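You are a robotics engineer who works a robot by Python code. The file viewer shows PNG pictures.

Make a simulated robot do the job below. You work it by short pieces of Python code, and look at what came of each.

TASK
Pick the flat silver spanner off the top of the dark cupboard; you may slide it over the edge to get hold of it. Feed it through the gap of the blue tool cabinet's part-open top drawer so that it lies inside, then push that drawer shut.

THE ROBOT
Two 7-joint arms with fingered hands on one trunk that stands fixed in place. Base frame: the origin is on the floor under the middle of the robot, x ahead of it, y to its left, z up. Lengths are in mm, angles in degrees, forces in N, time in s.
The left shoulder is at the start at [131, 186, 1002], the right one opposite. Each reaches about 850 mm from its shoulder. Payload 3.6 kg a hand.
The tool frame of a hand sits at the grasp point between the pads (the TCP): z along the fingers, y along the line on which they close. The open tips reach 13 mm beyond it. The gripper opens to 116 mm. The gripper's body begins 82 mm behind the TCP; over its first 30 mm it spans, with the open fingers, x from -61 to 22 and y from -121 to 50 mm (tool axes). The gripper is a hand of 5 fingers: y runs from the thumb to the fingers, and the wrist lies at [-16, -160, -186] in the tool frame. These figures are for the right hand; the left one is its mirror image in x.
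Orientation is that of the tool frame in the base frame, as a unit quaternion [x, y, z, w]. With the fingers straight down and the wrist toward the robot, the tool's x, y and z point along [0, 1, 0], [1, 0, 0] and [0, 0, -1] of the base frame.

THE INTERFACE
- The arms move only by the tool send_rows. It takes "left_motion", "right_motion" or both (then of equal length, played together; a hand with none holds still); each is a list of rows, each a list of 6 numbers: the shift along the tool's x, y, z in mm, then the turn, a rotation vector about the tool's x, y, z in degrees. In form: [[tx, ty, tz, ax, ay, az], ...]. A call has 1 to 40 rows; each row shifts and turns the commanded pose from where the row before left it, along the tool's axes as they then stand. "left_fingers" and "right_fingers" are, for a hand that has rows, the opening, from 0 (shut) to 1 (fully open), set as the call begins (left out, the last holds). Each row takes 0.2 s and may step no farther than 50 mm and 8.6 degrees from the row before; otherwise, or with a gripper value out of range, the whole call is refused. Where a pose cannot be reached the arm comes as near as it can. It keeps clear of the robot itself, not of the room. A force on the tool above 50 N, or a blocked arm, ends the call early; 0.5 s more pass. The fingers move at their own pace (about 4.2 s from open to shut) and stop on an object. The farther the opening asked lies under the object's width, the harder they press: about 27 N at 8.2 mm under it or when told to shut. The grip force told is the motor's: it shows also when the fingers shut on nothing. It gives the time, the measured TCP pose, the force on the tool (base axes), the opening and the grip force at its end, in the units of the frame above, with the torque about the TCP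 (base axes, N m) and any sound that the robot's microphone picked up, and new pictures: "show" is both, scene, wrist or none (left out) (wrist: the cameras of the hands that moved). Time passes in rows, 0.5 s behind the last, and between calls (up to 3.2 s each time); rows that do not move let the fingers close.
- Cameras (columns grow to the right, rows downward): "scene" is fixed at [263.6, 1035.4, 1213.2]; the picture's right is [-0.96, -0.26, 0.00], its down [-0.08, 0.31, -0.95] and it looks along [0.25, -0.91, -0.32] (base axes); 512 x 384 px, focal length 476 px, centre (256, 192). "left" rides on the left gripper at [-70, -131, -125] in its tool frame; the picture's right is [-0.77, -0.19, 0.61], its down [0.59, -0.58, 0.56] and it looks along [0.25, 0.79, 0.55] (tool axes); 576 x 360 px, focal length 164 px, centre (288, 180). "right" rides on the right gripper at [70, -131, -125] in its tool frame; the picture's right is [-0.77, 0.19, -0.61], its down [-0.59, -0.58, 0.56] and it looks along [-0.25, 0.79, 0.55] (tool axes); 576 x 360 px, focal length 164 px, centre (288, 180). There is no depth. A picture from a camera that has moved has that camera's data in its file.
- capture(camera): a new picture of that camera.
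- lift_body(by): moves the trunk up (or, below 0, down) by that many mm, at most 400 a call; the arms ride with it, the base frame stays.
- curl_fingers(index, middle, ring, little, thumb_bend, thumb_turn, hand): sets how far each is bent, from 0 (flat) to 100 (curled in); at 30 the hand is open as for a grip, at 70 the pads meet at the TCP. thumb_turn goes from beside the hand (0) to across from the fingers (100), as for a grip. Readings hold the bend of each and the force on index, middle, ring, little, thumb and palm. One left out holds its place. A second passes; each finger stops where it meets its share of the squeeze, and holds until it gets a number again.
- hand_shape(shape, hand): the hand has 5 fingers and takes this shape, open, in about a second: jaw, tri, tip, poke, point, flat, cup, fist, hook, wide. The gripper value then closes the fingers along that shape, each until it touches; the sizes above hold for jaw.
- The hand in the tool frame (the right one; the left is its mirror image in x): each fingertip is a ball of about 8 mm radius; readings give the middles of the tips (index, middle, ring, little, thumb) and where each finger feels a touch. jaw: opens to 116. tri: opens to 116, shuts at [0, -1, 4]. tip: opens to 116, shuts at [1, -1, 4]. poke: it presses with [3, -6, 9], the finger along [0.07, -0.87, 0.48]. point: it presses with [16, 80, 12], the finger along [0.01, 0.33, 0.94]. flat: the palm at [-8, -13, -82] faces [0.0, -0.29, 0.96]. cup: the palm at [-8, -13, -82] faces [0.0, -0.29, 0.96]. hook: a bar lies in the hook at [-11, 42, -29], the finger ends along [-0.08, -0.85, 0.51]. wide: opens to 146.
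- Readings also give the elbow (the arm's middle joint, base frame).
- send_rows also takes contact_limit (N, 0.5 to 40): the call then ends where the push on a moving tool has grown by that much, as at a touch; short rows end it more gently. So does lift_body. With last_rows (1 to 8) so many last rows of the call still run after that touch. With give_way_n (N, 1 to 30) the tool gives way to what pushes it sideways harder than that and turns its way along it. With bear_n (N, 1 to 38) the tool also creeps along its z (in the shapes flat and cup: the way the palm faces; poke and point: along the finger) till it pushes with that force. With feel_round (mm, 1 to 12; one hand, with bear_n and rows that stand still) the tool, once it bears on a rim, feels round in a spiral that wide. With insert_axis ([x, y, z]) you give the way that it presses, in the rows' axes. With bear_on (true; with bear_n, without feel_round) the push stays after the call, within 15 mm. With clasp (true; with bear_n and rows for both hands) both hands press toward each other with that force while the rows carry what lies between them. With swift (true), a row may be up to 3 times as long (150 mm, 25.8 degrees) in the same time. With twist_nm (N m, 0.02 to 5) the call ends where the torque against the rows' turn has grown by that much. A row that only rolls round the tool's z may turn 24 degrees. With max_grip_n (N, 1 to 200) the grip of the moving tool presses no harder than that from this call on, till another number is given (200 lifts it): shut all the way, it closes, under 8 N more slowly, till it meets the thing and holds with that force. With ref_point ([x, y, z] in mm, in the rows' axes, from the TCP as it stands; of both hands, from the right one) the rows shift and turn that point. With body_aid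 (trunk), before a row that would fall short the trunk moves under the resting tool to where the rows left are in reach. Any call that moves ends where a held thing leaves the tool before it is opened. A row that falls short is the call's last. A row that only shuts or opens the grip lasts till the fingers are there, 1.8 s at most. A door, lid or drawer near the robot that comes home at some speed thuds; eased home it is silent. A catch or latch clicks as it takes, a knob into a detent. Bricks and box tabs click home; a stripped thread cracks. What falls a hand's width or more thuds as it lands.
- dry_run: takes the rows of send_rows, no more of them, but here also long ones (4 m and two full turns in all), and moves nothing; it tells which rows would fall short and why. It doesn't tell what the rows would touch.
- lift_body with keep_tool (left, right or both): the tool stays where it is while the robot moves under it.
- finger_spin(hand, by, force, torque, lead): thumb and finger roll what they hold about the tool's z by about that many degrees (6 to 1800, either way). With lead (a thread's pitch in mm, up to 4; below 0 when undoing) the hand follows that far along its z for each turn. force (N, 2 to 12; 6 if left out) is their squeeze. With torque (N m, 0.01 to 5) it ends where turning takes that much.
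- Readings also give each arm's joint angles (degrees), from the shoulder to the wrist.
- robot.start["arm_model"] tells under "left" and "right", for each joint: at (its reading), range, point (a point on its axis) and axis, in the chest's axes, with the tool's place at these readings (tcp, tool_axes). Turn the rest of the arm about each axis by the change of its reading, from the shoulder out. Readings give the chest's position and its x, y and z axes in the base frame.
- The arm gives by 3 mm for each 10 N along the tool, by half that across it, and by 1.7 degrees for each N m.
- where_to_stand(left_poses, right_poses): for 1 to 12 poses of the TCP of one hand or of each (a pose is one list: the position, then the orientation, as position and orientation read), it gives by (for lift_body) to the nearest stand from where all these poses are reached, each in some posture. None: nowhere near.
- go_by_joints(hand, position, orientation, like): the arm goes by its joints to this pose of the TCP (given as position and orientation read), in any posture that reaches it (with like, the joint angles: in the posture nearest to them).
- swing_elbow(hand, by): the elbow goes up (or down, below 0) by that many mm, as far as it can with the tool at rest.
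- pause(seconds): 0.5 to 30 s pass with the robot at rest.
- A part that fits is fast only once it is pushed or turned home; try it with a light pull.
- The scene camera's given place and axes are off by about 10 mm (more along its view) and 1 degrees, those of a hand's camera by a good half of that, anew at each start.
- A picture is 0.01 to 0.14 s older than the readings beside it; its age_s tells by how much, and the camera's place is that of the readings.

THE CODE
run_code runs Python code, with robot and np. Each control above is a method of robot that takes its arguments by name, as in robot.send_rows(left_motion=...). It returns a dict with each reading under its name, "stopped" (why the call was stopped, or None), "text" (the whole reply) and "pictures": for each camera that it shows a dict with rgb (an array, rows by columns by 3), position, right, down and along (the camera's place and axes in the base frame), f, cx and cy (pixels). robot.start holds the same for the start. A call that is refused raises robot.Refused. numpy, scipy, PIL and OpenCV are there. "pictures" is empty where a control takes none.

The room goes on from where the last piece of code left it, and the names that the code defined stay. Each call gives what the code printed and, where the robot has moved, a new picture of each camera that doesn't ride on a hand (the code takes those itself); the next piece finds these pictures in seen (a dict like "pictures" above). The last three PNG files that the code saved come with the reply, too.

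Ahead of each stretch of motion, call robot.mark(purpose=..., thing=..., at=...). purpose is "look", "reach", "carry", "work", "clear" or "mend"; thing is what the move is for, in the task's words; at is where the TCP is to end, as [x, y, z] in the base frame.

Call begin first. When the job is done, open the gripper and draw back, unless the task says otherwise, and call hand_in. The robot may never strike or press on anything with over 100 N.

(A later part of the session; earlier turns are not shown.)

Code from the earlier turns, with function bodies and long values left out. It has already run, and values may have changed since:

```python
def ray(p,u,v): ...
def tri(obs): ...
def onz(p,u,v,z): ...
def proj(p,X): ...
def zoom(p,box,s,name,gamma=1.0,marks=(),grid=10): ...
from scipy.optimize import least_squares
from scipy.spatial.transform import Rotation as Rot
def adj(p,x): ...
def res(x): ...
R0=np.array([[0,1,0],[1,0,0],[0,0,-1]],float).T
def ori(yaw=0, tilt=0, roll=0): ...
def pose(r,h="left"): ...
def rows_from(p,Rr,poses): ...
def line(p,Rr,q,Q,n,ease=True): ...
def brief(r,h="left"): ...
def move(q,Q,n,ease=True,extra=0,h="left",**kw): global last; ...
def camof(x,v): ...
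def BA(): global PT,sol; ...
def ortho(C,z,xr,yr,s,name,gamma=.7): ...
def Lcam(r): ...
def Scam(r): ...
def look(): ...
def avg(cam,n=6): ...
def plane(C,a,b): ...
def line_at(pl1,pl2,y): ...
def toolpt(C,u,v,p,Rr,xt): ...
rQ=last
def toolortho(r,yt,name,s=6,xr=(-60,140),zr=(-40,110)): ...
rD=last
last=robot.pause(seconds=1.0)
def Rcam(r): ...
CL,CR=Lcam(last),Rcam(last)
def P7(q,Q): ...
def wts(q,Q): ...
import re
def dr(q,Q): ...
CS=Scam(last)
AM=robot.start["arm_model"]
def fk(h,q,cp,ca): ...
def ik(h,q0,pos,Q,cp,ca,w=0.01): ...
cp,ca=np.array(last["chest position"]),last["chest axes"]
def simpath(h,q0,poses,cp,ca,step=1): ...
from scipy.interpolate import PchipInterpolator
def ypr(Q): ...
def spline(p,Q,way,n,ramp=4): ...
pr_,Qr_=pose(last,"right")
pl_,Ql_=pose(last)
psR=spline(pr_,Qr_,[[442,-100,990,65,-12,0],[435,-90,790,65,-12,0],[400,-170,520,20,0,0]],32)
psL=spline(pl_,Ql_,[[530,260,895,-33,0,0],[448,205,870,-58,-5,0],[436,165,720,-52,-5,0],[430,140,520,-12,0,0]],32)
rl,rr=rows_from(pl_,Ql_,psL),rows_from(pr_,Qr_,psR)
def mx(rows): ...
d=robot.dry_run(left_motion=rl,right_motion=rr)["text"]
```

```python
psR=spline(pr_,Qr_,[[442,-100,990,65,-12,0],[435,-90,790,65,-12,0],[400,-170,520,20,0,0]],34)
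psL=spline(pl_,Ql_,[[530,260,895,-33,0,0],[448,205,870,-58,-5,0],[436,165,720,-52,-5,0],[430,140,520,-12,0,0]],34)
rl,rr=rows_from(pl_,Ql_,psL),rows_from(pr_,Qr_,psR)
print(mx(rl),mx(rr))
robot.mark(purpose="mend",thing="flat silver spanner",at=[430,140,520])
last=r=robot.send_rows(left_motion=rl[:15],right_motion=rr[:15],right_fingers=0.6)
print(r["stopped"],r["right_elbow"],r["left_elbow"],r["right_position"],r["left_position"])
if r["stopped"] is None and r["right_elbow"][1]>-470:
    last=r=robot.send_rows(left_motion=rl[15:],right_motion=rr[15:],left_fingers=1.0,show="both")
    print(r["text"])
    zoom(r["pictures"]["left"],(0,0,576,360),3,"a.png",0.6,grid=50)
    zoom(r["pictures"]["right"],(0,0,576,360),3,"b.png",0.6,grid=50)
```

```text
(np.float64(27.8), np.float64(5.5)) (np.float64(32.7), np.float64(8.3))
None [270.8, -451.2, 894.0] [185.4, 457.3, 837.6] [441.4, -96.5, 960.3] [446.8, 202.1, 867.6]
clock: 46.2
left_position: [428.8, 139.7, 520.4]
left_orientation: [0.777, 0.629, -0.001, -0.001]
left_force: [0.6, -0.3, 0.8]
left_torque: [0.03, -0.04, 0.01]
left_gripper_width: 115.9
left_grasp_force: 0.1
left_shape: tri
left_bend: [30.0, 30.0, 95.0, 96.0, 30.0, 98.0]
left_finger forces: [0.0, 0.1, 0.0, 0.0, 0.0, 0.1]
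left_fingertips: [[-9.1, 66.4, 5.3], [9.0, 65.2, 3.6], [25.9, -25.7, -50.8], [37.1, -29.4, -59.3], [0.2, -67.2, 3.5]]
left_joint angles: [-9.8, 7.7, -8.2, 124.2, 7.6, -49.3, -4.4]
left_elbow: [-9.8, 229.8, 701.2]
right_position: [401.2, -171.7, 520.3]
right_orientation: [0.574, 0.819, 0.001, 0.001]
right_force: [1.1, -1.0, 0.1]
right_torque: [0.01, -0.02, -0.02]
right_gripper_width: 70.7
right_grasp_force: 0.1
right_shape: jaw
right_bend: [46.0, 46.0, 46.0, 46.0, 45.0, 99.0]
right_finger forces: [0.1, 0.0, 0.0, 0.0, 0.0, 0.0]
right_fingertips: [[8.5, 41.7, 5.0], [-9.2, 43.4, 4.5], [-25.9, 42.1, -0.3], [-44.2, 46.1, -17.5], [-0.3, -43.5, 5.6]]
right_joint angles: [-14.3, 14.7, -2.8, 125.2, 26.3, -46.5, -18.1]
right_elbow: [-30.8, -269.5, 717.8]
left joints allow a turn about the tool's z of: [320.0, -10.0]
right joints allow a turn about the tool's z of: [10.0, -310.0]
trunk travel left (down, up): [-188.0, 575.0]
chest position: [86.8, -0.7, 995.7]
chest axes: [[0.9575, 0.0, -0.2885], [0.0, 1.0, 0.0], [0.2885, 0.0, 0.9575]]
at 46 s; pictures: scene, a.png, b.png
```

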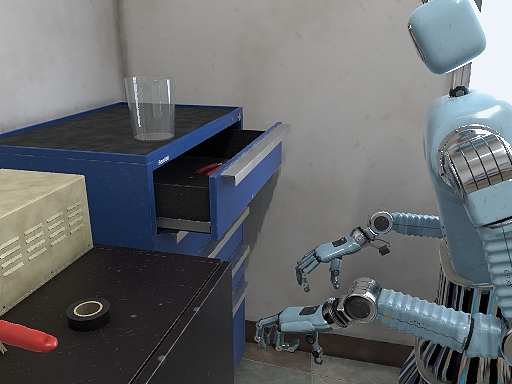

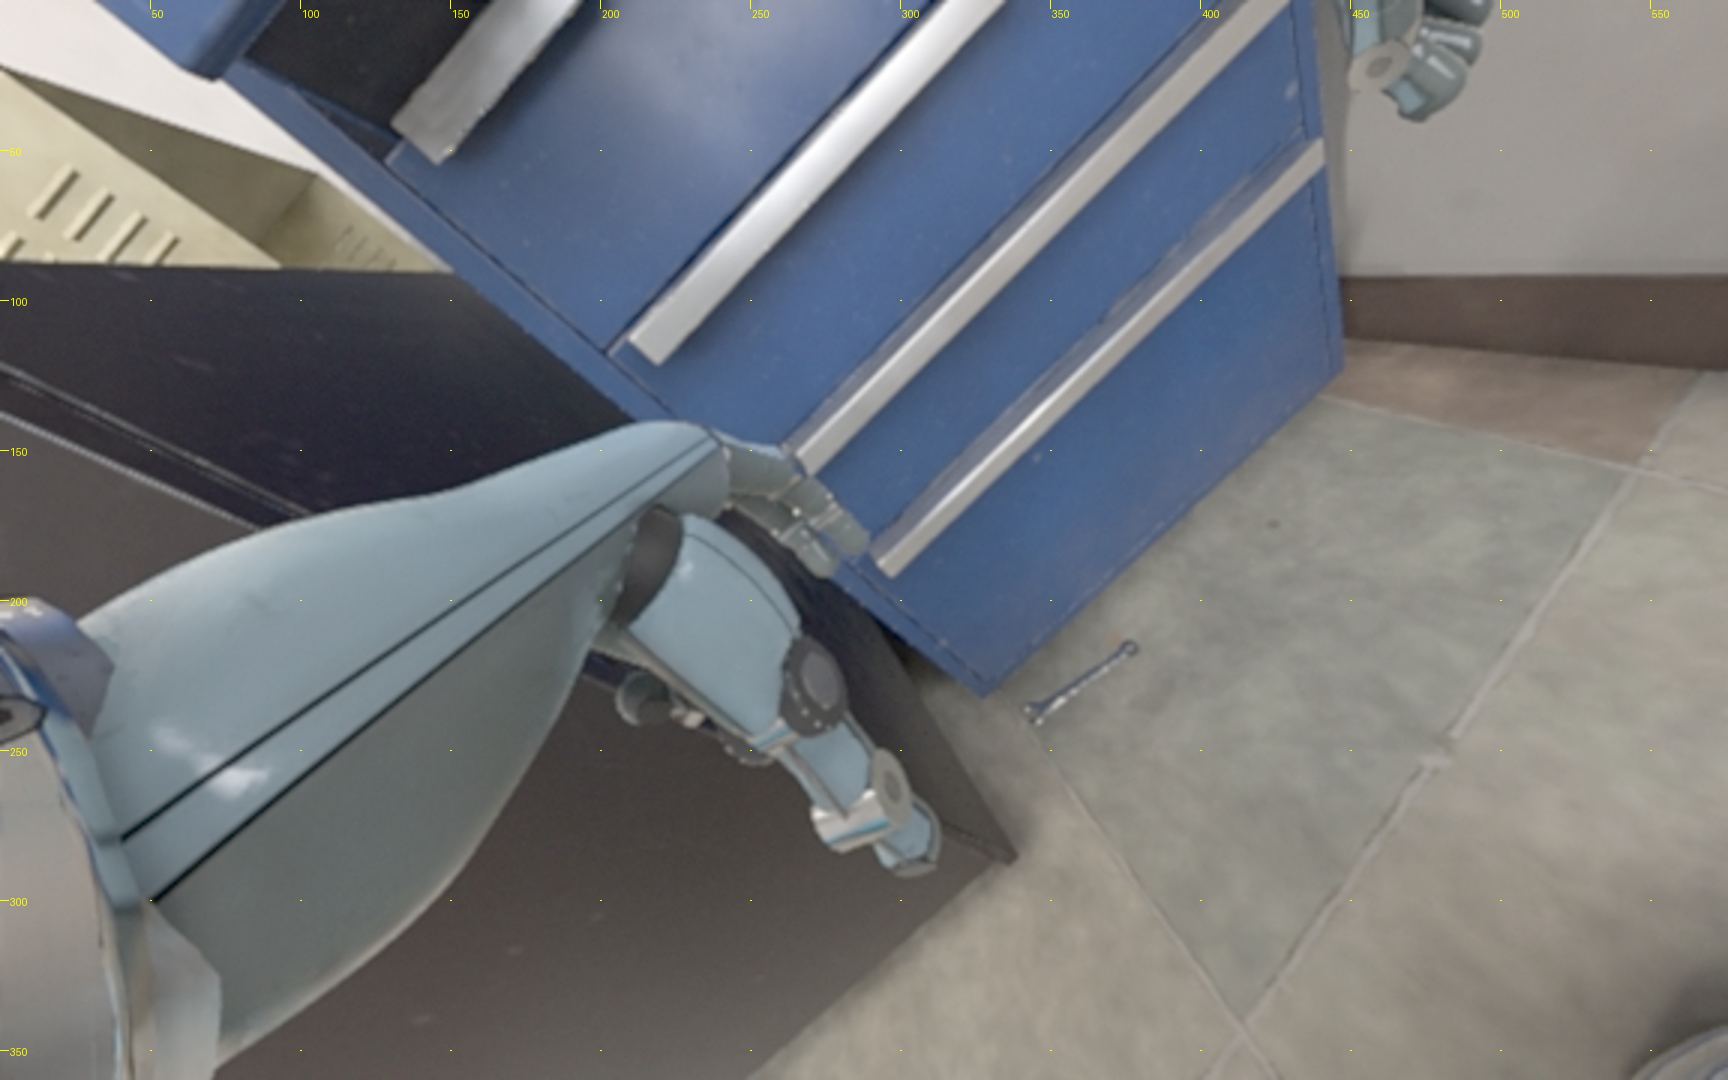

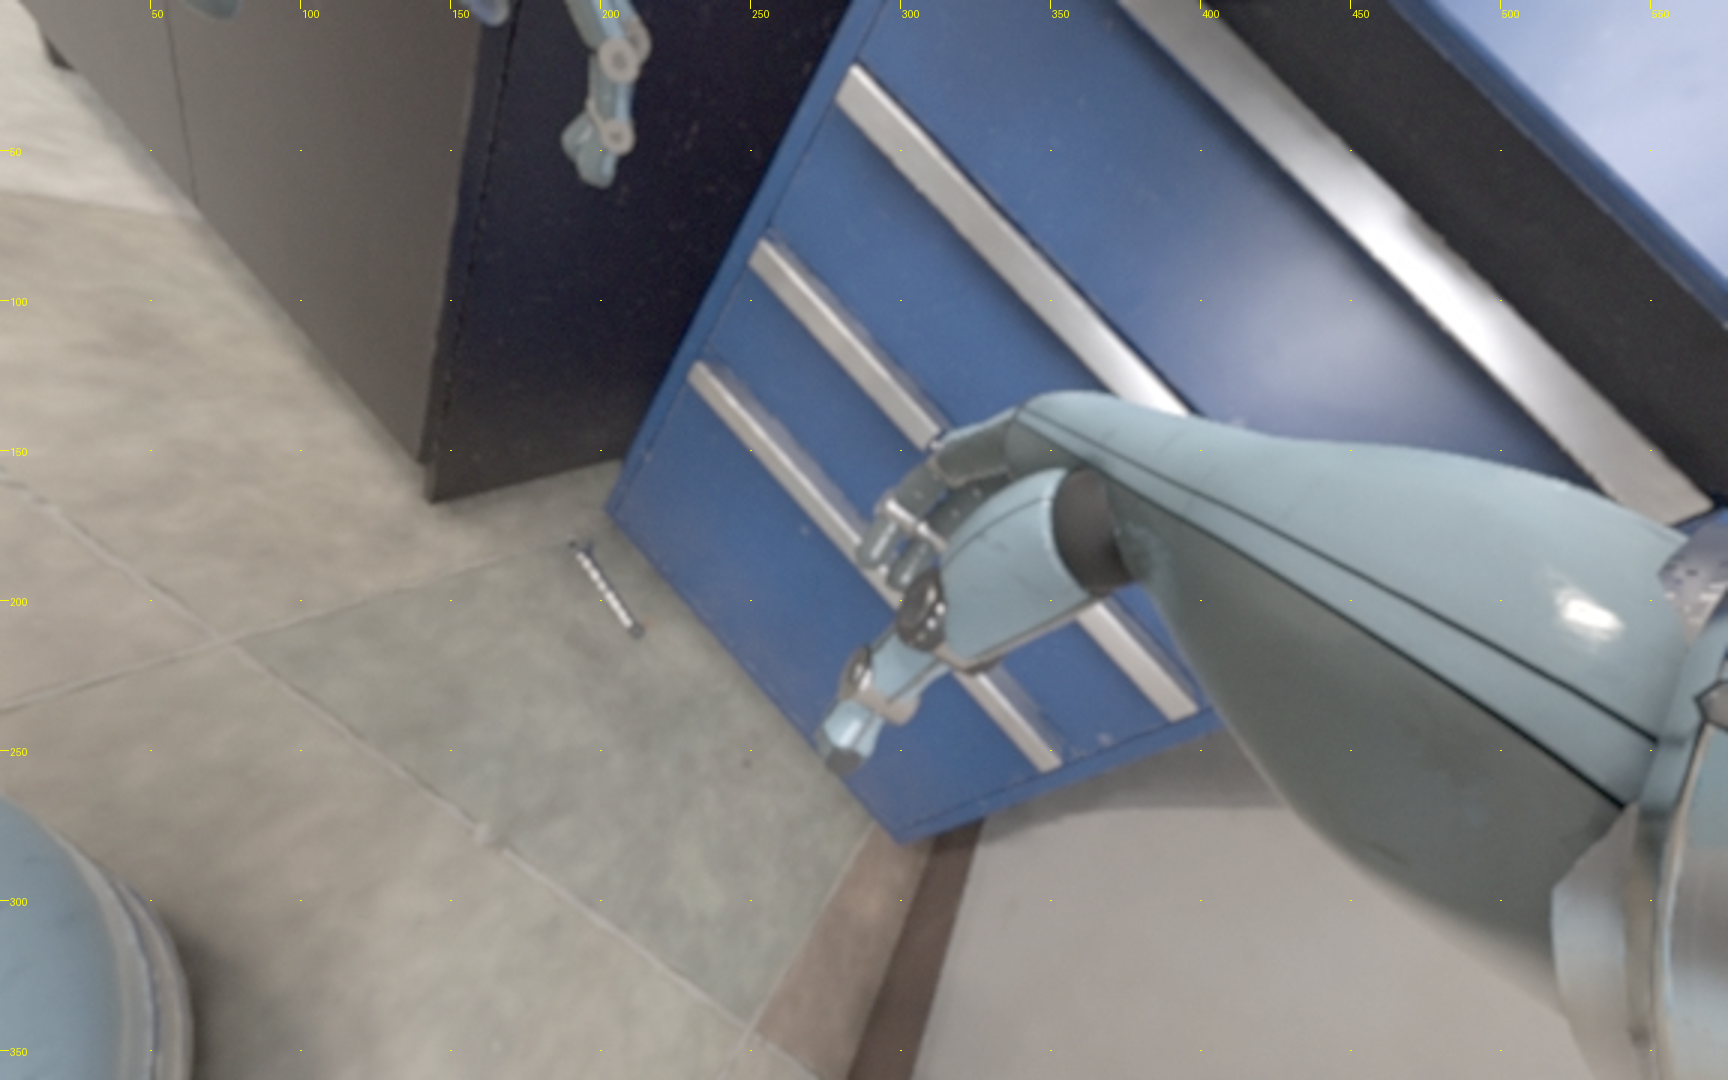

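```python
rA=last
CL,CR=Lcam(last),Rcam(last)
print("ring",onz(CL,1130/3,648/3,7),onz(CR,637/3,632/3,7))
print("head",onz(CL,1034/3,713/3,4),onz(CR,580/3,548/3,4))
print("base rim",[onz(CR,u/3,v/3,0) for u,v in((120,882),(175,950),(190,1050))],onz(CL,1630/3,1075/3,0),onz(CL,1728/3,1020/3,0))
print("cab corner",onz(CL,983/3,698/3,0),onz(CR,604/3,511/3,0),tri([(CL,983/3,698/3),(CR,604/3,511/3)]))
print("skirting",onz(CL,1400/3,342/3,0),onz(CL,1700/3,369/3,0))
last=r=robot.lift_body(by=-188)
print(r["text"])
```

```text
ring [632.5  -5.8   7. ] [634.   -7.5   7. ]
head [656.1 142.4   4. ] [653.5 140.1   4. ]
base rim [array([229.3,  34.5,   0. ]), array([229.8, -27.3,   0. ]), array([212.4, -89. ,   0. ])] [231.   10.3   0. ] [226.6 -52.6   0. ]
cab corner [727.8 185.3  -0. ] [726.9 184.8   0. ] (array([728.1, 185.4,  -1. ]), [0.3, 0.3])
skirting [ 696.9 -545.2    0. ] [ 470.2 -544.2    0. ]
clock: 49.0
left_position: [430.4, 139.8, 334.7]
left_orientation: [0.778, 0.629, -0.001, -0.002]
left_force: [-0.7, 0.4, 0.3]
left_torque: [0.0, 0.0, -0.04]
left_gripper_width: 115.9
left_grasp_force: 0.2
left_shape: tri
left_bend: [30.0, 30.0, 95.0, 96.0, 30.0, 98.0]
left_finger forces: [0.1, 0.0, 0.1, 0.1, 0.1, 0.1]
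left_fingertips: [[-9.1, 66.4, 5.3], [9.0, 65.2, 3.6], [25.9, -25.7, -50.8], [37.1, -29.4, -59.3], [0.2, -67.2, 3.5]]
left_joint angles: [-8.3, 12.0, -9.6, 133.2, 2.6, -41.8, 1.6]
left_elbow: [-5.9, 251.9, 553.7]
right_position: [400.4, -171.0, 332.3]
right_orientation: [0.574, 0.819, 0.001, 0.0]
right_force: [0.3, 0.0, -0.4]
right_torque: [-0.02, 0.01, 0.0]
right_gripper_width: 70.7
right_grasp_force: 0.0
right_shape: jaw
right_bend: [46.0, 46.0, 46.0, 46.0, 45.0, 99.0]
right_finger forces: [0.0, 0.0, 0.0, 0.0, 0.0, 0.1]
right_fingertips: [[8.5, 41.7, 5.0], [-9.2, 43.4, 4.5], [-25.9, 42.1, -0.3], [-44.2, 46.1, -17.5], [-0.3, -43.5, 5.6]]
right_joint angles: [-13.4, 25.0, -6.2, 132.8, 17.6, -33.5, -3.9]
right_elbow: [-15.0, -324.4, 589.3]
trunk travel left (down, up): [0.0, 762.0]
chest position: [167.4, -0.3, 807.4]
chest axes: [[0.8295, 0.0, -0.5585], [0.0, 1.0, 0.0001], [0.5585, 0.0, 0.8295]]
at 49 s; pictures: scene
```

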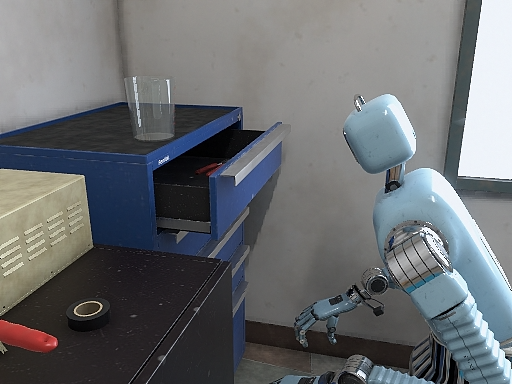

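```python
last=r=robot.hand_shape(shape="flat",hand="left")
print(r["left_fingertips"],r["left_bend"])
cp,ca=np.array(last["chest position"]),last["chest axes"]
def slack(h,W):
    # how much farther the wrist could go along shoulder->W
    rg=np.array(AM[h]["range"]);W=np.array(W,float)
    s0=cp+np.array([20,190 if h=="left" else -190,-10]);d=(W-s0)/np.linalg.norm(W-s0)
    f=lambda q:fk(h,np.r_[q,0,0,0],cp,ca)[2][5]-(W+d*100)
    s=least_squares(f,[40,10,0,20],bounds=(rg[:4,0],rg[:4,1]))
    return round(100-np.linalg.norm(s.fun),1),s.x.round(),fk(h,np.r_[s.x,0,0,0],cp,ca)[2][1].round()
for W in ([200,-200,199],[240,-190,199],[260,-170,199],[200,-250,199]):print(W,slack("right",W))
T=np.array(r["left_fingertips"]);wr=np.array([16,-160,-186.])
print(np.linalg.norm(T-wr,axis=1))
sl=slack("left",[480,120,290]);print(sl)
for X in ([660,70,9],[680,140,9],[656,145,11]):print(X,np.linalg.norm(np.array(X)-sl[2])-602.7)
```

```text
[[-12.8, 111.0, -31.1], [12.6, 124.4, -26.6], [35.1, 108.0, -23.8], [61.8, 78.2, -35.0], [-48.7, 46.9, -59.8]] [3.0, 2.0, 6.0, 13.0, 74.0, 4.0]
[200, -200, 199] (np.float64(8.9), array([30.,  4., -3., 11.]), array([ 194., -192.,  793.]))
[240, -190, 199] (np.float64(7.4), array([ 39.,   9., -81.,  11.]), array([ 196., -192.,  793.]))
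[260, -170, 199] (np.float64(5.3), array([41., -3., 86., 11.]), array([ 197., -191.,  793.]))
[200, -250, 199] (np.float64(6.1), array([30.,  9., -1., 11.]), array([ 193., -192.,  793.]))
[313.47160956 326.04183781 313.84335265 285.72343271 250.83887259]
(np.float64(23.2), array([65., -3., 86., 11.]), array([205., 189., 796.]))
[660, 70, 9] 314.1178663180599
[680, 140, 9] 317.8406020377373
[656, 145, 11] 303.70057369796496
at 50 s; pictures: scene
```

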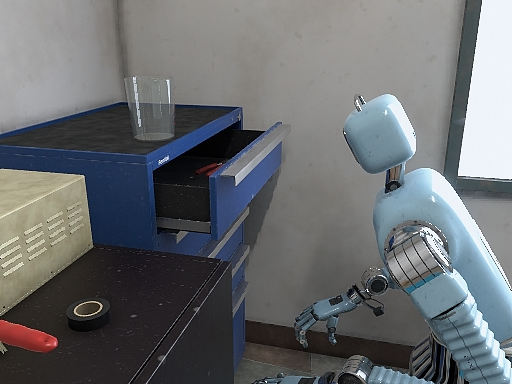

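```python
pr_,Qr_=pose(last,"right");pl_,Ql_=pose(last)
def dR(q,Q):
    return robot.dry_run(right_motion=rows_from(pr_,Qr_,[(np.array(q)+[20,0,100],Q),(q,Q)]))["text"].split("\n")[0]
def short(t):
    if t.startswith("every"):return "ok"
    m=re.search(r"\(row \d+: (.*?); short by ([\d.]+) mm and ([\d.]+)",t)
    return (m.group(1)[:18],m.group(2),m.group(3)) if m else t[:120]
for yaw in (0,20,40):
    for wx,wy in ((200,-200),(240,-160),(240,-200),(270,-160),(270,-190),(240,-240)):
        Q=ori(yaw,0);q=np.array([wx,wy,199])-Q.apply([-16,-160,-186])
        print(yaw,(wx,wy),q.round(),short(dR(q,Q)))
```

```text
0 (200, -200) [ 360. -184.   13.] ('the arm would meet', '78.0', '0.0')
0 (240, -160) [ 400. -144.   13.] ok
0 (240, -200) [ 400. -184.   13.] ok
0 (270, -160) [ 430. -144.   13.] ok
0 (270, -190) [ 430. -174.   13.] ok
0 (240, -240) [ 400. -224.   13.] ok
20 (200, -200) [ 345. -130.   13.] ('the arm would meet', '6.0', '0.0')
20 (240, -160) [385. -90.  13.] ('the arm would meet', '96.0', '0.0')
20 (240, -200) [ 385. -130.   13.] ('the arm would meet', '25.0', '0.0')
20 (270, -160) [415. -90.  13.] ok
20 (270, -190) [ 415. -120.   13.] ok
20 (240, -240) [ 385. -170.   13.] ok
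40 (200, -200) [312. -85.  13.] ('the arm would meet', '6.0', '0.0')
40 (240, -160) [352. -45.  13.] ('the arm would meet', '7.0', '1.0')
40 (240, -200) [352. -85.  13.] ('the arm would meet', '101.0', '0.0')
40 (270, -160) [382. -45.  13.] ('the arm would meet', '80.0', '0.0')
40 (270, -190) [382. -75.  13.] ('the arm would meet', '13.0', '0.0')
40 (240, -240) [ 352. -125.   13.] ok
at 50 s; pictures: scene
```

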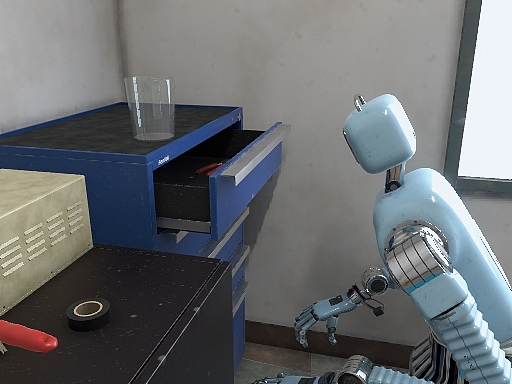

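```python
Tm=np.array(last["left_fingertips"][1])
def tipspline(p,Q,way,n,T=None,ramp=4):
    T=Tm if T is None else T
    return [(t-Qq.apply(T),Qq) for t,Qq in spline(p+Q.apply(T),Q,way,n,ramp)]
psL=tipspline(pl_,Ql_,[[612,92,160,-13,20,0],[662,70,32,-14,29.5,0]],18)
rest=tipspline(*psL[-1],[[663,70,6,-14,30,0]],2)
rest+=tipspline(*rest[-1],[[560,35,8,-14,32,0],[430,-60,8,-25,45,0]],10)
rl=rows_from(pl_,Ql_,psL+rest);print(mx(rl[:18]))
d=robot.dry_run(left_motion=rl)["text"];print(d)
if d.startswith("every"):
    robot.mark(purpose="mend",thing="flat silver spanner",at=list(map(float,rest[1][0])))
    last=r=robot.send_rows(left_motion=rl[:18],show="wrist");brief(r)
    r["pictures"]["right"]=robot.capture(camera="right")["pictures"]["right"]
    p,Rr=pose(r);tips=[p+Rr.apply(t) for t in r["left_fingertips"]];print(np.round(tips,1),r["chest position"])
    CL,CR=Lcam(r),Rcam(r)
    zoom(CL,(0,0,576,360),2,"a.png",0.7,grid=50,marks=tips)
    ortho(CL,5,(560,720),(-60,200),4,"b.png");ortho(CR,5,(560,720),(-60,200),4,"c.png")
```

```text
(np.float64(21.3), np.float64(2.3))
every row is in reach
left fingertips at the last pose, as now bent (base frame): [[414.0, -80.0, 20.0], [431.0, -61.0, 7.0], [427.0, -34.0, 17.0], [427.0, -4.0, 46.0], [376.0, -103.0, 86.0]]
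stopped: None t 54.0
  left_position [540.4, 87.1, 70.2]
  left_orientation [0.763, 0.595, -0.156, -0.199]
  left_force [0.2, -0.2, 0.1]
  left_torque [0.02, 0.03, 0.01]
  left_gripper_width 108.1
  left_grasp_force 0.1
  left_shape flat
  left_bend [0.0, 0.0, 0.0, 0.0, 80.0, 0.0]
  left_finger forces [0.0, 0.0, 0.0, 0.0, 0.0, 0.0]
  left_fingertips [[-13.2, 114.1, -34.8], [11.3, 128.4, -31.2], [35.8, 116.6, -35.4], [61.5, 86.5, -46.5], [-39.8, 50.3, -62.0]]
  left_joint angles [47.0, 10.4, -21.0, 47.4, 8.2, -38.1, 14.2]
  left_elbow [291.9, 202.4, 497.3]
[[650.2  45.9  44.7]
 [666.6  67.   34.6]
 [664.5  92.8  44. ]
 [650.6 122.9  68.4]
 [602.7  30.5  99.7]] [167.3, -0.3, 807.9]
at 54 s; pictures: scene, a.png, b.png, c.png
```

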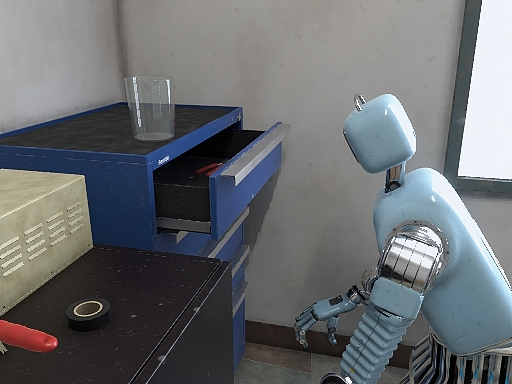

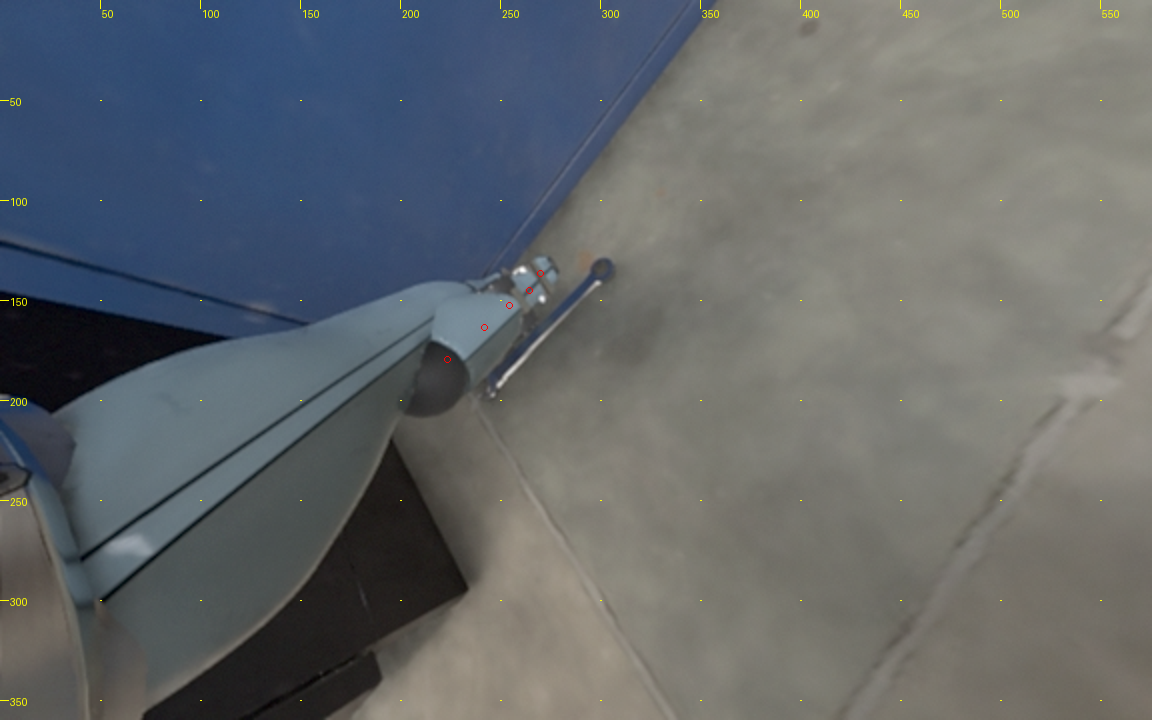

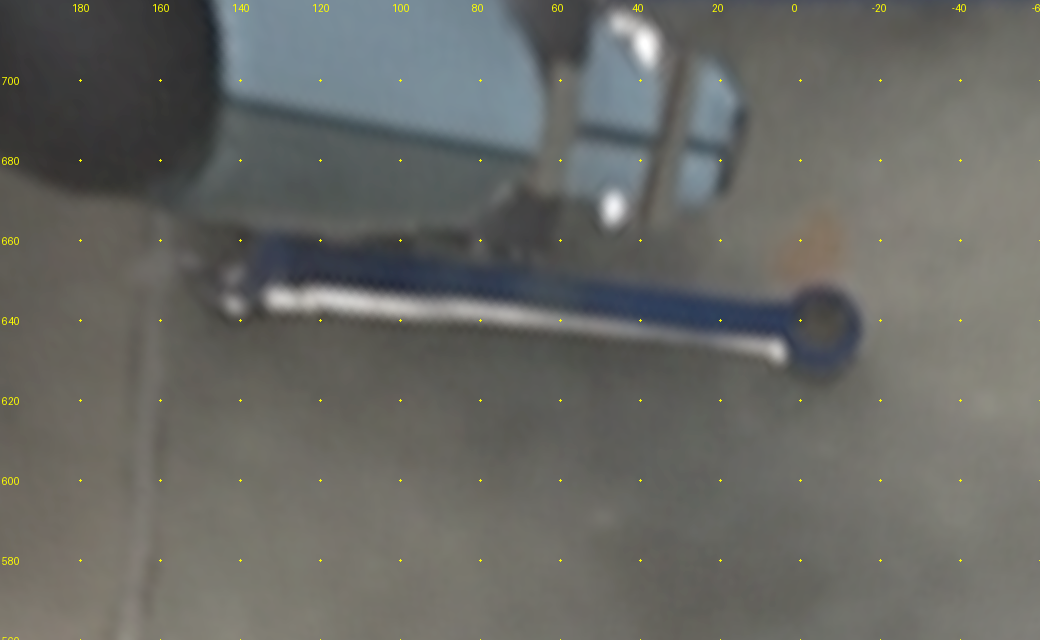

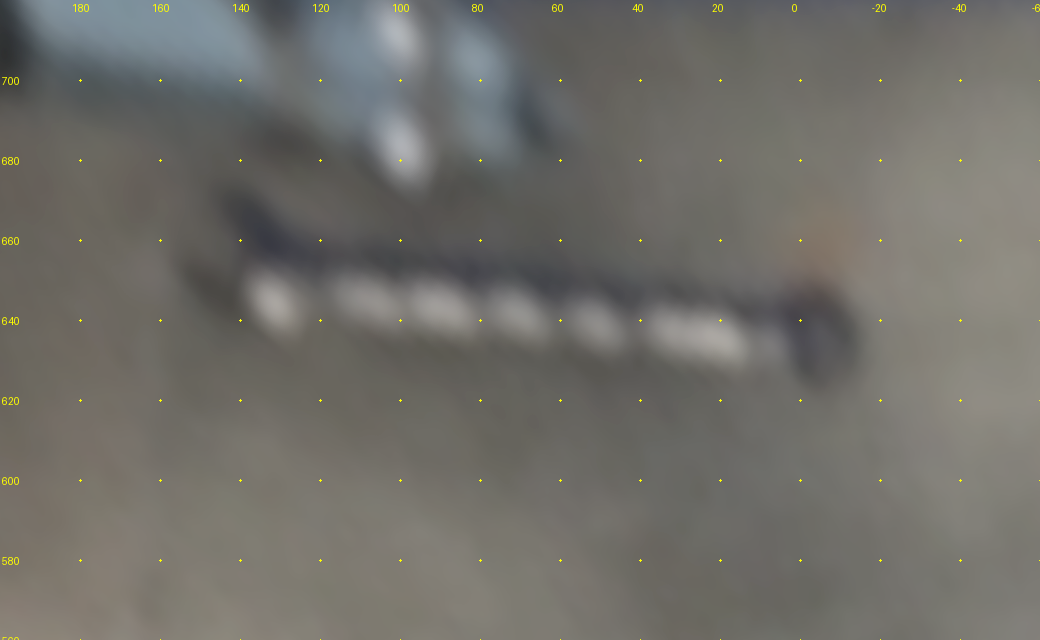

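```python
Tm=np.array(last["left_fingertips"][1]);p,Rr=pose(last)
Qk=ori(-14,31,0)
ps=tipspline(p,Rr,[[668,76,18,-14,31,0]],4,ramp=1)
ps+=tipspline(*ps[-1],[[668,76,3,-14,31,0]],8,ramp=1)
rl=rows_from(p,Rr,ps);d=robot.dry_run(left_motion=rl)["text"];print(d)
last=r=robot.send_rows(left_motion=rl,contact_limit=2,show="wrist");brief(r)
r["pictures"]["right"]=robot.capture(camera="right")["pictures"]["right"]
p,Rr=pose(r);tips=[p+Rr.apply(t) for t in r["left_fingertips"]];print(np.round(tips,1),r["chest position"])
CL,CR=Lcam(r),Rcam(r)
u,v=proj(CR,tips[1]).astype(int);zoom(CR,(u-60,v-60,u+60,v+40),9,"a.png",0.7,marks=tips)
ortho(CL,5,(560,720),(-60,200),4,"b.png")
```

```text
every row is in reach
left fingertips at the last pose, as now bent (base frame): [[653.0, 56.0, 13.0], [669.0, 78.0, 2.0], [667.0, 103.0, 12.0], [653.0, 132.0, 37.0], [608.0, 39.0, 69.0]]
stopped: stopped in row 12 (left hand): the force on the tool changed by as much as was asked; the commanded pose now lies on the row's line, as far along as the tool got t 57.0
  left_position [543.7, 96.1, 44.0]
  left_orientation [0.759, 0.595, -0.162, -0.208]
  left_force [0.2, 0.3, 1.3]
  left_torque [-0.03, -0.16, 0.03]
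  left_gripper_width 108.1
  left_grasp_force 0.1
  left_shape flat
  left_bend [0.0, 0.0, 0.0, 0.0, 80.0, 0.0]
  left_finger forces [0.0, 1.4, 0.1, 0.0, 0.0, 0.1]
  left_fingertips [[-13.2, 114.1, -34.8], [11.5, 129.3, -32.4], [35.8, 116.6, -35.4], [61.5, 86.5, -46.5], [-39.8, 50.3, -62.0]]
  left_touch [None, [11.2, 132.4, -26.6], None, None, None]
  left_joint angles [54.4, 8.1, -20.6, 28.5, 11.9, -28.2, 10.9]
  left_elbow [327.1, 177.4, 506.6]
[[653.1  55.6  15.9]
 [670.6  76.8   6.1]
 [667.2 102.6  15.2]
 [653.7 132.4  40.1]
 [606.8  39.5  71.7]] [167.2, -0.3, 807.9]
at 57 s; pictures: scene, a.png, b.png
```

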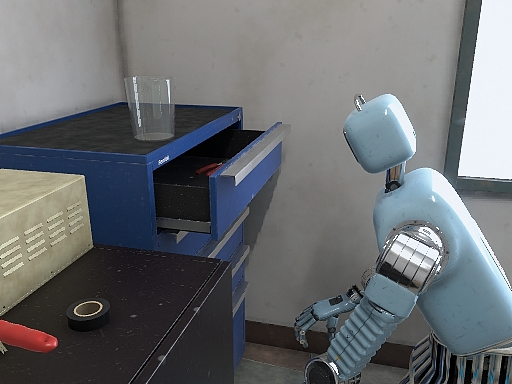

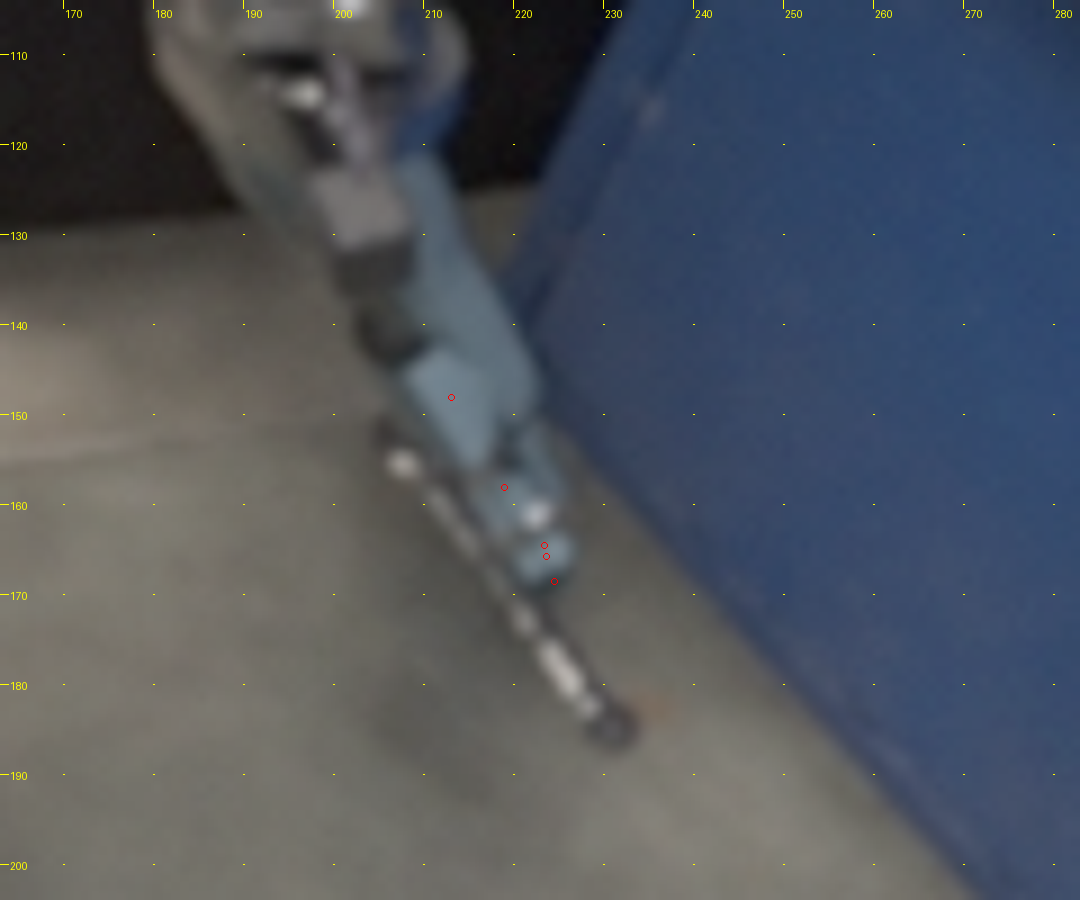

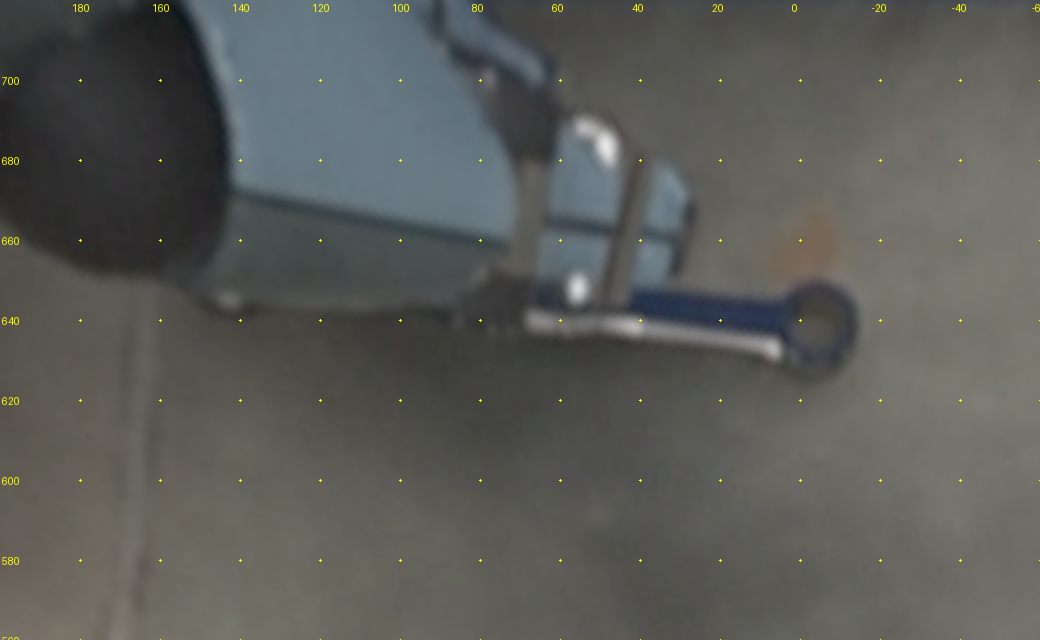

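```python
def floorviews(r,xr,yr,z=5,s=4):
    for h in("left","right"):
        if h not in r["pictures"]:r["pictures"][h]=robot.capture(camera=h)["pictures"][h]
    ortho(Lcam(r),z,xr,yr,s,"b.png",.6);ortho(Rcam(r),z,xr,yr,s,"c.png",.6)
def tipsof(r,h="left"):
    p,Rr=pose(r,h);return np.round([p+Rr.apply(t) for t in r[h+"_fingertips"]],1)
p,Rr=pose(last)
robot.mark(purpose="mend",thing="flat silver spanner",at=list(map(float,p+[-85,-32,0])))
rl=rows_from(p,Qk,line(p,Qk,p+[-85,-32,0],Qk,10))
last=r=robot.send_rows(left_motion=rl,show="wrist")
print(r["stopped"],r["left_force"],r["left_finger forces"],r.get("left_touch"),tipsof(r)[1])
floorviews(r,(480,680),(-120,160))
```

```text
None [0.2, 0.7, 0.9] [0.0, 1.3, 0.0, 0.0, 0.1, 0.0] [None, [12.8, 131.1, -26.0], None, None, None] [583.3  45.2   6.3]
at 60 s; pictures: scene, b.png, c.png
```

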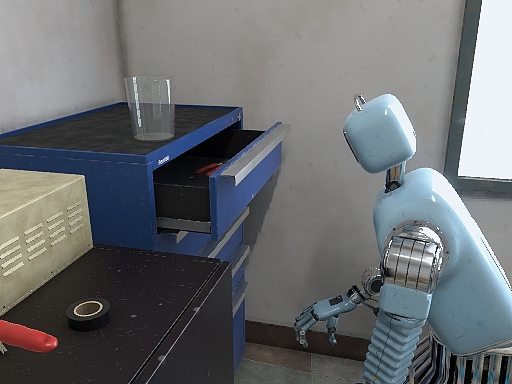

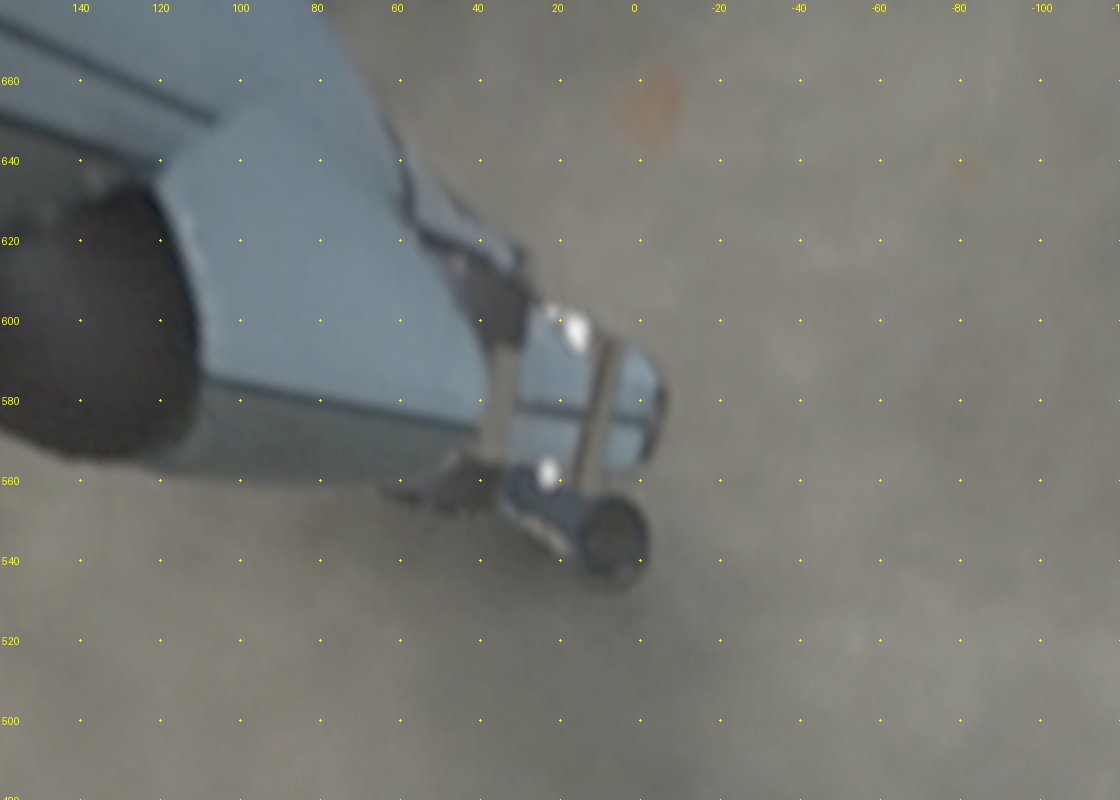

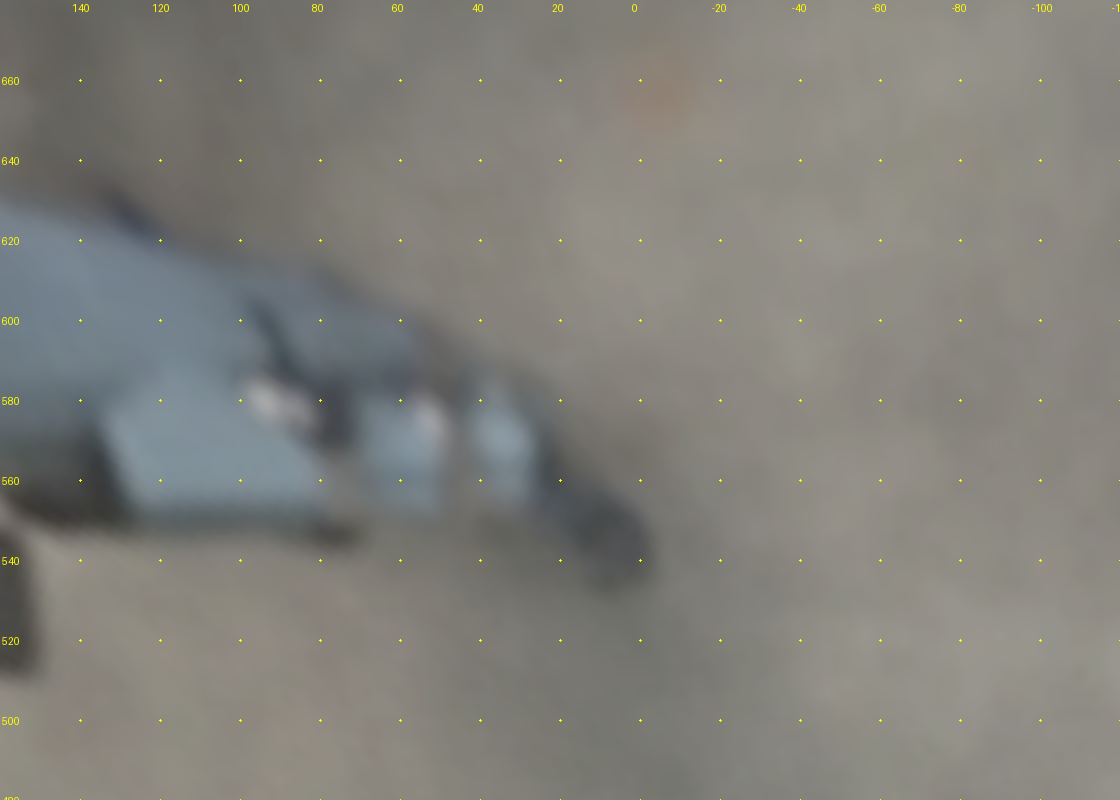

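```python
Tm=np.array([11.5,129.3,-32.4]);p,_=pose(last);t0=p+Qk.apply(Tm);print(t0)
def arcpt(c,rad,yaw,off,sgn=1):
    a=np.radians(yaw);u=np.array([-np.sin(a),np.cos(a)]);n=np.array([np.cos(a),np.sin(a)])
    return np.array(c)+sgn*rad*u+off*n
zt=t0[2]
way=[list(arcpt((544,7),85,-29,22))+[zt,-14,31,0],list(arcpt((544,7),110,-29,17))+[zt,-14,31,0]]
for yw in np.linspace(-14,75,7):
    way.append(list(arcpt((544,7),112,yw,13))+[zt,-14,31+7*max(0,yw/75),0])
ps=tipspline(p,Qk,way,24);rl=rows_from(p,Qk,ps);print(mx(rl))
d=robot.dry_run(left_motion=rl)["text"];print(d)
if d.startswith("every"):
    robot.mark(purpose="mend",thing="flat silver spanner",at=list(map(float,ps[-1][0])))
    last=r=robot.send_rows(left_motion=rl,show="wrist");Qk=ps[-1][1]
    print(r["stopped"],r["left_force"],r["left_finger forces"],r.get("left_touch"),tipsof(r)[1])
    floorviews(r,(360,660),(-120,200),s=3)
```

```text
[584.91320915  44.20877097   5.87779746]
(np.float64(15.1), np.float64(0.8))
every row is in reach
left fingertips at the last pose, as now bent (base frame): [[423.0, 27.0, 17.0], [438.0, 49.0, 6.0], [437.0, 74.0, 16.0], [426.0, 102.0, 43.0], [385.0, 8.0, 78.0]]
None [0.8, 0.0, 0.1] [0.0, 1.4, 0.0, 0.0, 0.0, 0.0] [None, [11.5, 131.6, -25.9], None, None, None] [437.3  49.2   5.9]
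at 65 s; pictures: scene, b.png, c.png
```

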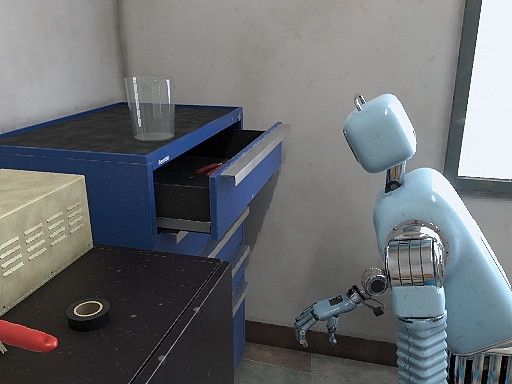

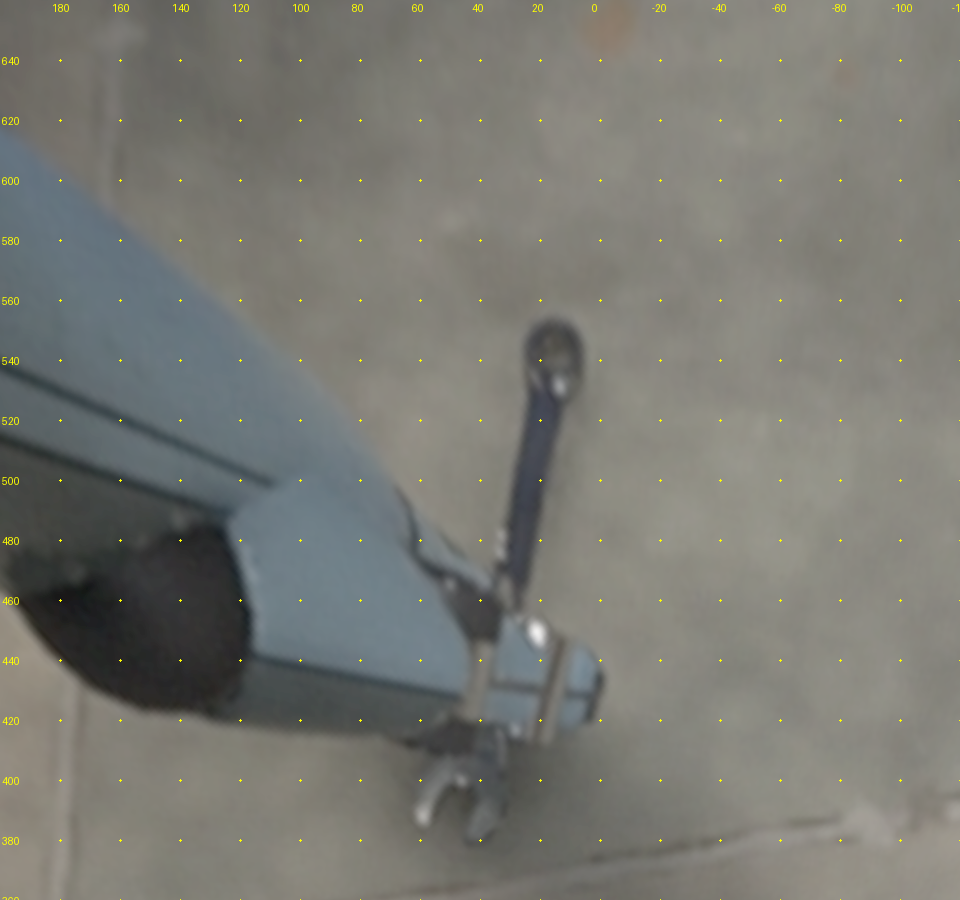

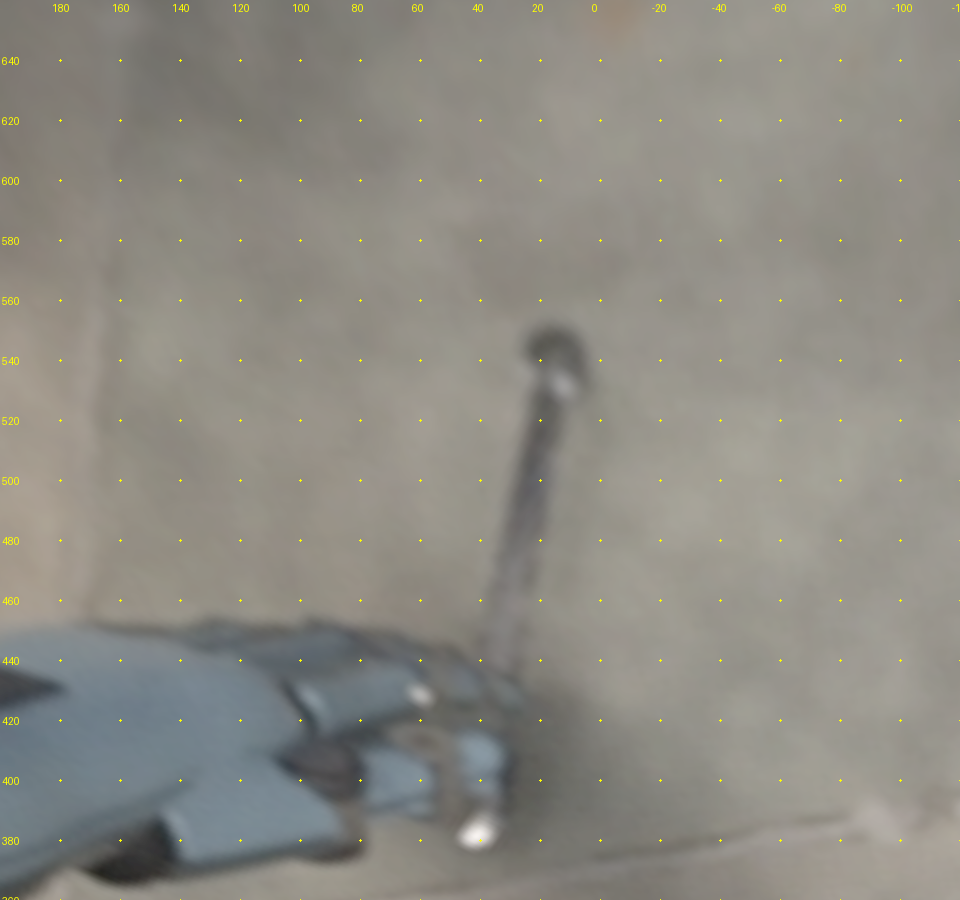

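```python
p,_=pose(last);t0=p+Qk.apply(Tm);zt=t0[2];print(t0)
way=[[437,33,zt,-14,38,0],[465,36,zt,-14,38,0],[496,33,zt,-14,38,0]]
for yw in np.linspace(73,10,6):
    way.append(list(arcpt((392,25),104,yw,13))+[zt,-14,38,0])
ps=tipspline(p,Qk,way,22);rl=rows_from(p,Qk,ps);print(mx(rl))
d=robot.dry_run(left_motion=rl)["text"];print(d)
print("left wrist at end",ps[-1][0]+Qk.apply(wr),"cam",ps[-1][0]+Qk.apply([-70,-131,-125]),"right",last["right_position"],Rcam(last)["position"])
o=simpath("left",last["left_joint angles"],ps,cp,ca,22)
```

```text
[438.80023784  48.18330909   5.32651966]
(np.float64(30.4), np.float64(0.0))
left hand would fall short: row 11, 12, 13, 14, 15 (row 11: the arm would meet the robot's body; short by 22.0 mm and 0.0 degrees; another posture of the arm reaches the last pose; with body_aid the robot looks for a place from which the rows are in reach)
left fingertips at the last pose, as now bent (base frame): [[371.0, 108.0, 18.0], [385.0, 131.0, 6.0], [385.0, 155.0, 16.0], [374.0, 184.0, 44.0], [332.0, 90.0, 78.0]]
left wrist at end [258.38855605 166.31757364 304.47583622] cam [223.31697796  86.42912804 238.55299747] right [401.4, -172.5, 332.8] [ 253.58240309 -149.46580942  453.45109464]
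[266. 148.  59.] [ 13.  25. -37.  81.  -2. -42.  34.] elb [109. 302. 512.] wr [259. 166. 305.] 0.0 0.0
at 65 s; pictures: scene
```

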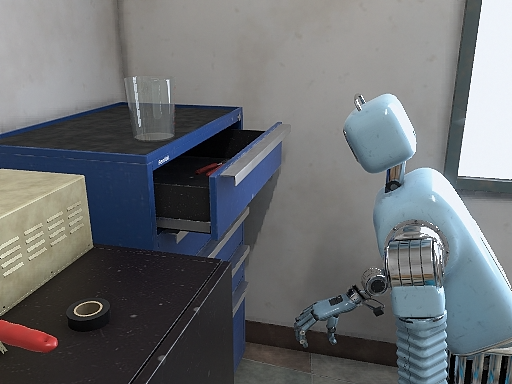

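```python
way=[[437,33,zt,-14,38,0],[465,36,zt,-14,38,0],[496,33,zt,-14,38,0]]
for k,yw in enumerate(np.linspace(73,10,6)):
    way.append(list(arcpt((392,25),104,yw,13,-1))+[zt,-14-1.5*(k+1),38+1.2*(k+1),0])
ps=tipspline(p,Qk,way,22);rl=rows_from(p,Qk,ps);print(mx(rl),way[-1])
d=robot.dry_run(left_motion=rl)["text"];print(d)
print("left wrist at end",ps[-1][0]+ps[-1][1].apply(wr),"cam",ps[-1][0]+ps[-1][1].apply([-70,-131,-125]))
if d.startswith("every"):
    robot.mark(purpose="mend",thing="flat silver spanner",at=list(map(float,ps[-1][0])))
    last=r=robot.send_rows(left_motion=rl,show="wrist");Qk=ps[-1][1]
    print(r["stopped"],r["left_force"],r["left_finger forces"],r.get("left_touch"),tipsof(r)[1])
    floorviews(r,(300,600),(-200,120),s=3)
```

```text
(np.float64(15.1), np.float64(1.1)) [np.float64(422.8619112665195), np.float64(-75.16258000359954), np.float64(5.326519657250159), -23.0, 45.2, 0]
every row is in reach
left fingertips at the last pose, as now bent (base frame): [[406.0, -94.0, 18.0], [422.0, -74.0, 6.0], [427.0, -50.0, 16.0], [424.0, -22.0, 46.0], [372.0, -110.0, 82.0]]
left wrist at end [337.30054777 -33.95531426 318.83714839] cam [ 282.6646661  -104.19075089  255.27691022]
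None [0.7, -0.2, 1.7] [0.0, 1.3, 0.1, 0.0, 0.0, 0.0] [None, [10.5, 132.3, -26.3], None, None, None] [424.1 -73.9   7.4]
at 70 s; pictures: scene, b.png, c.png
```

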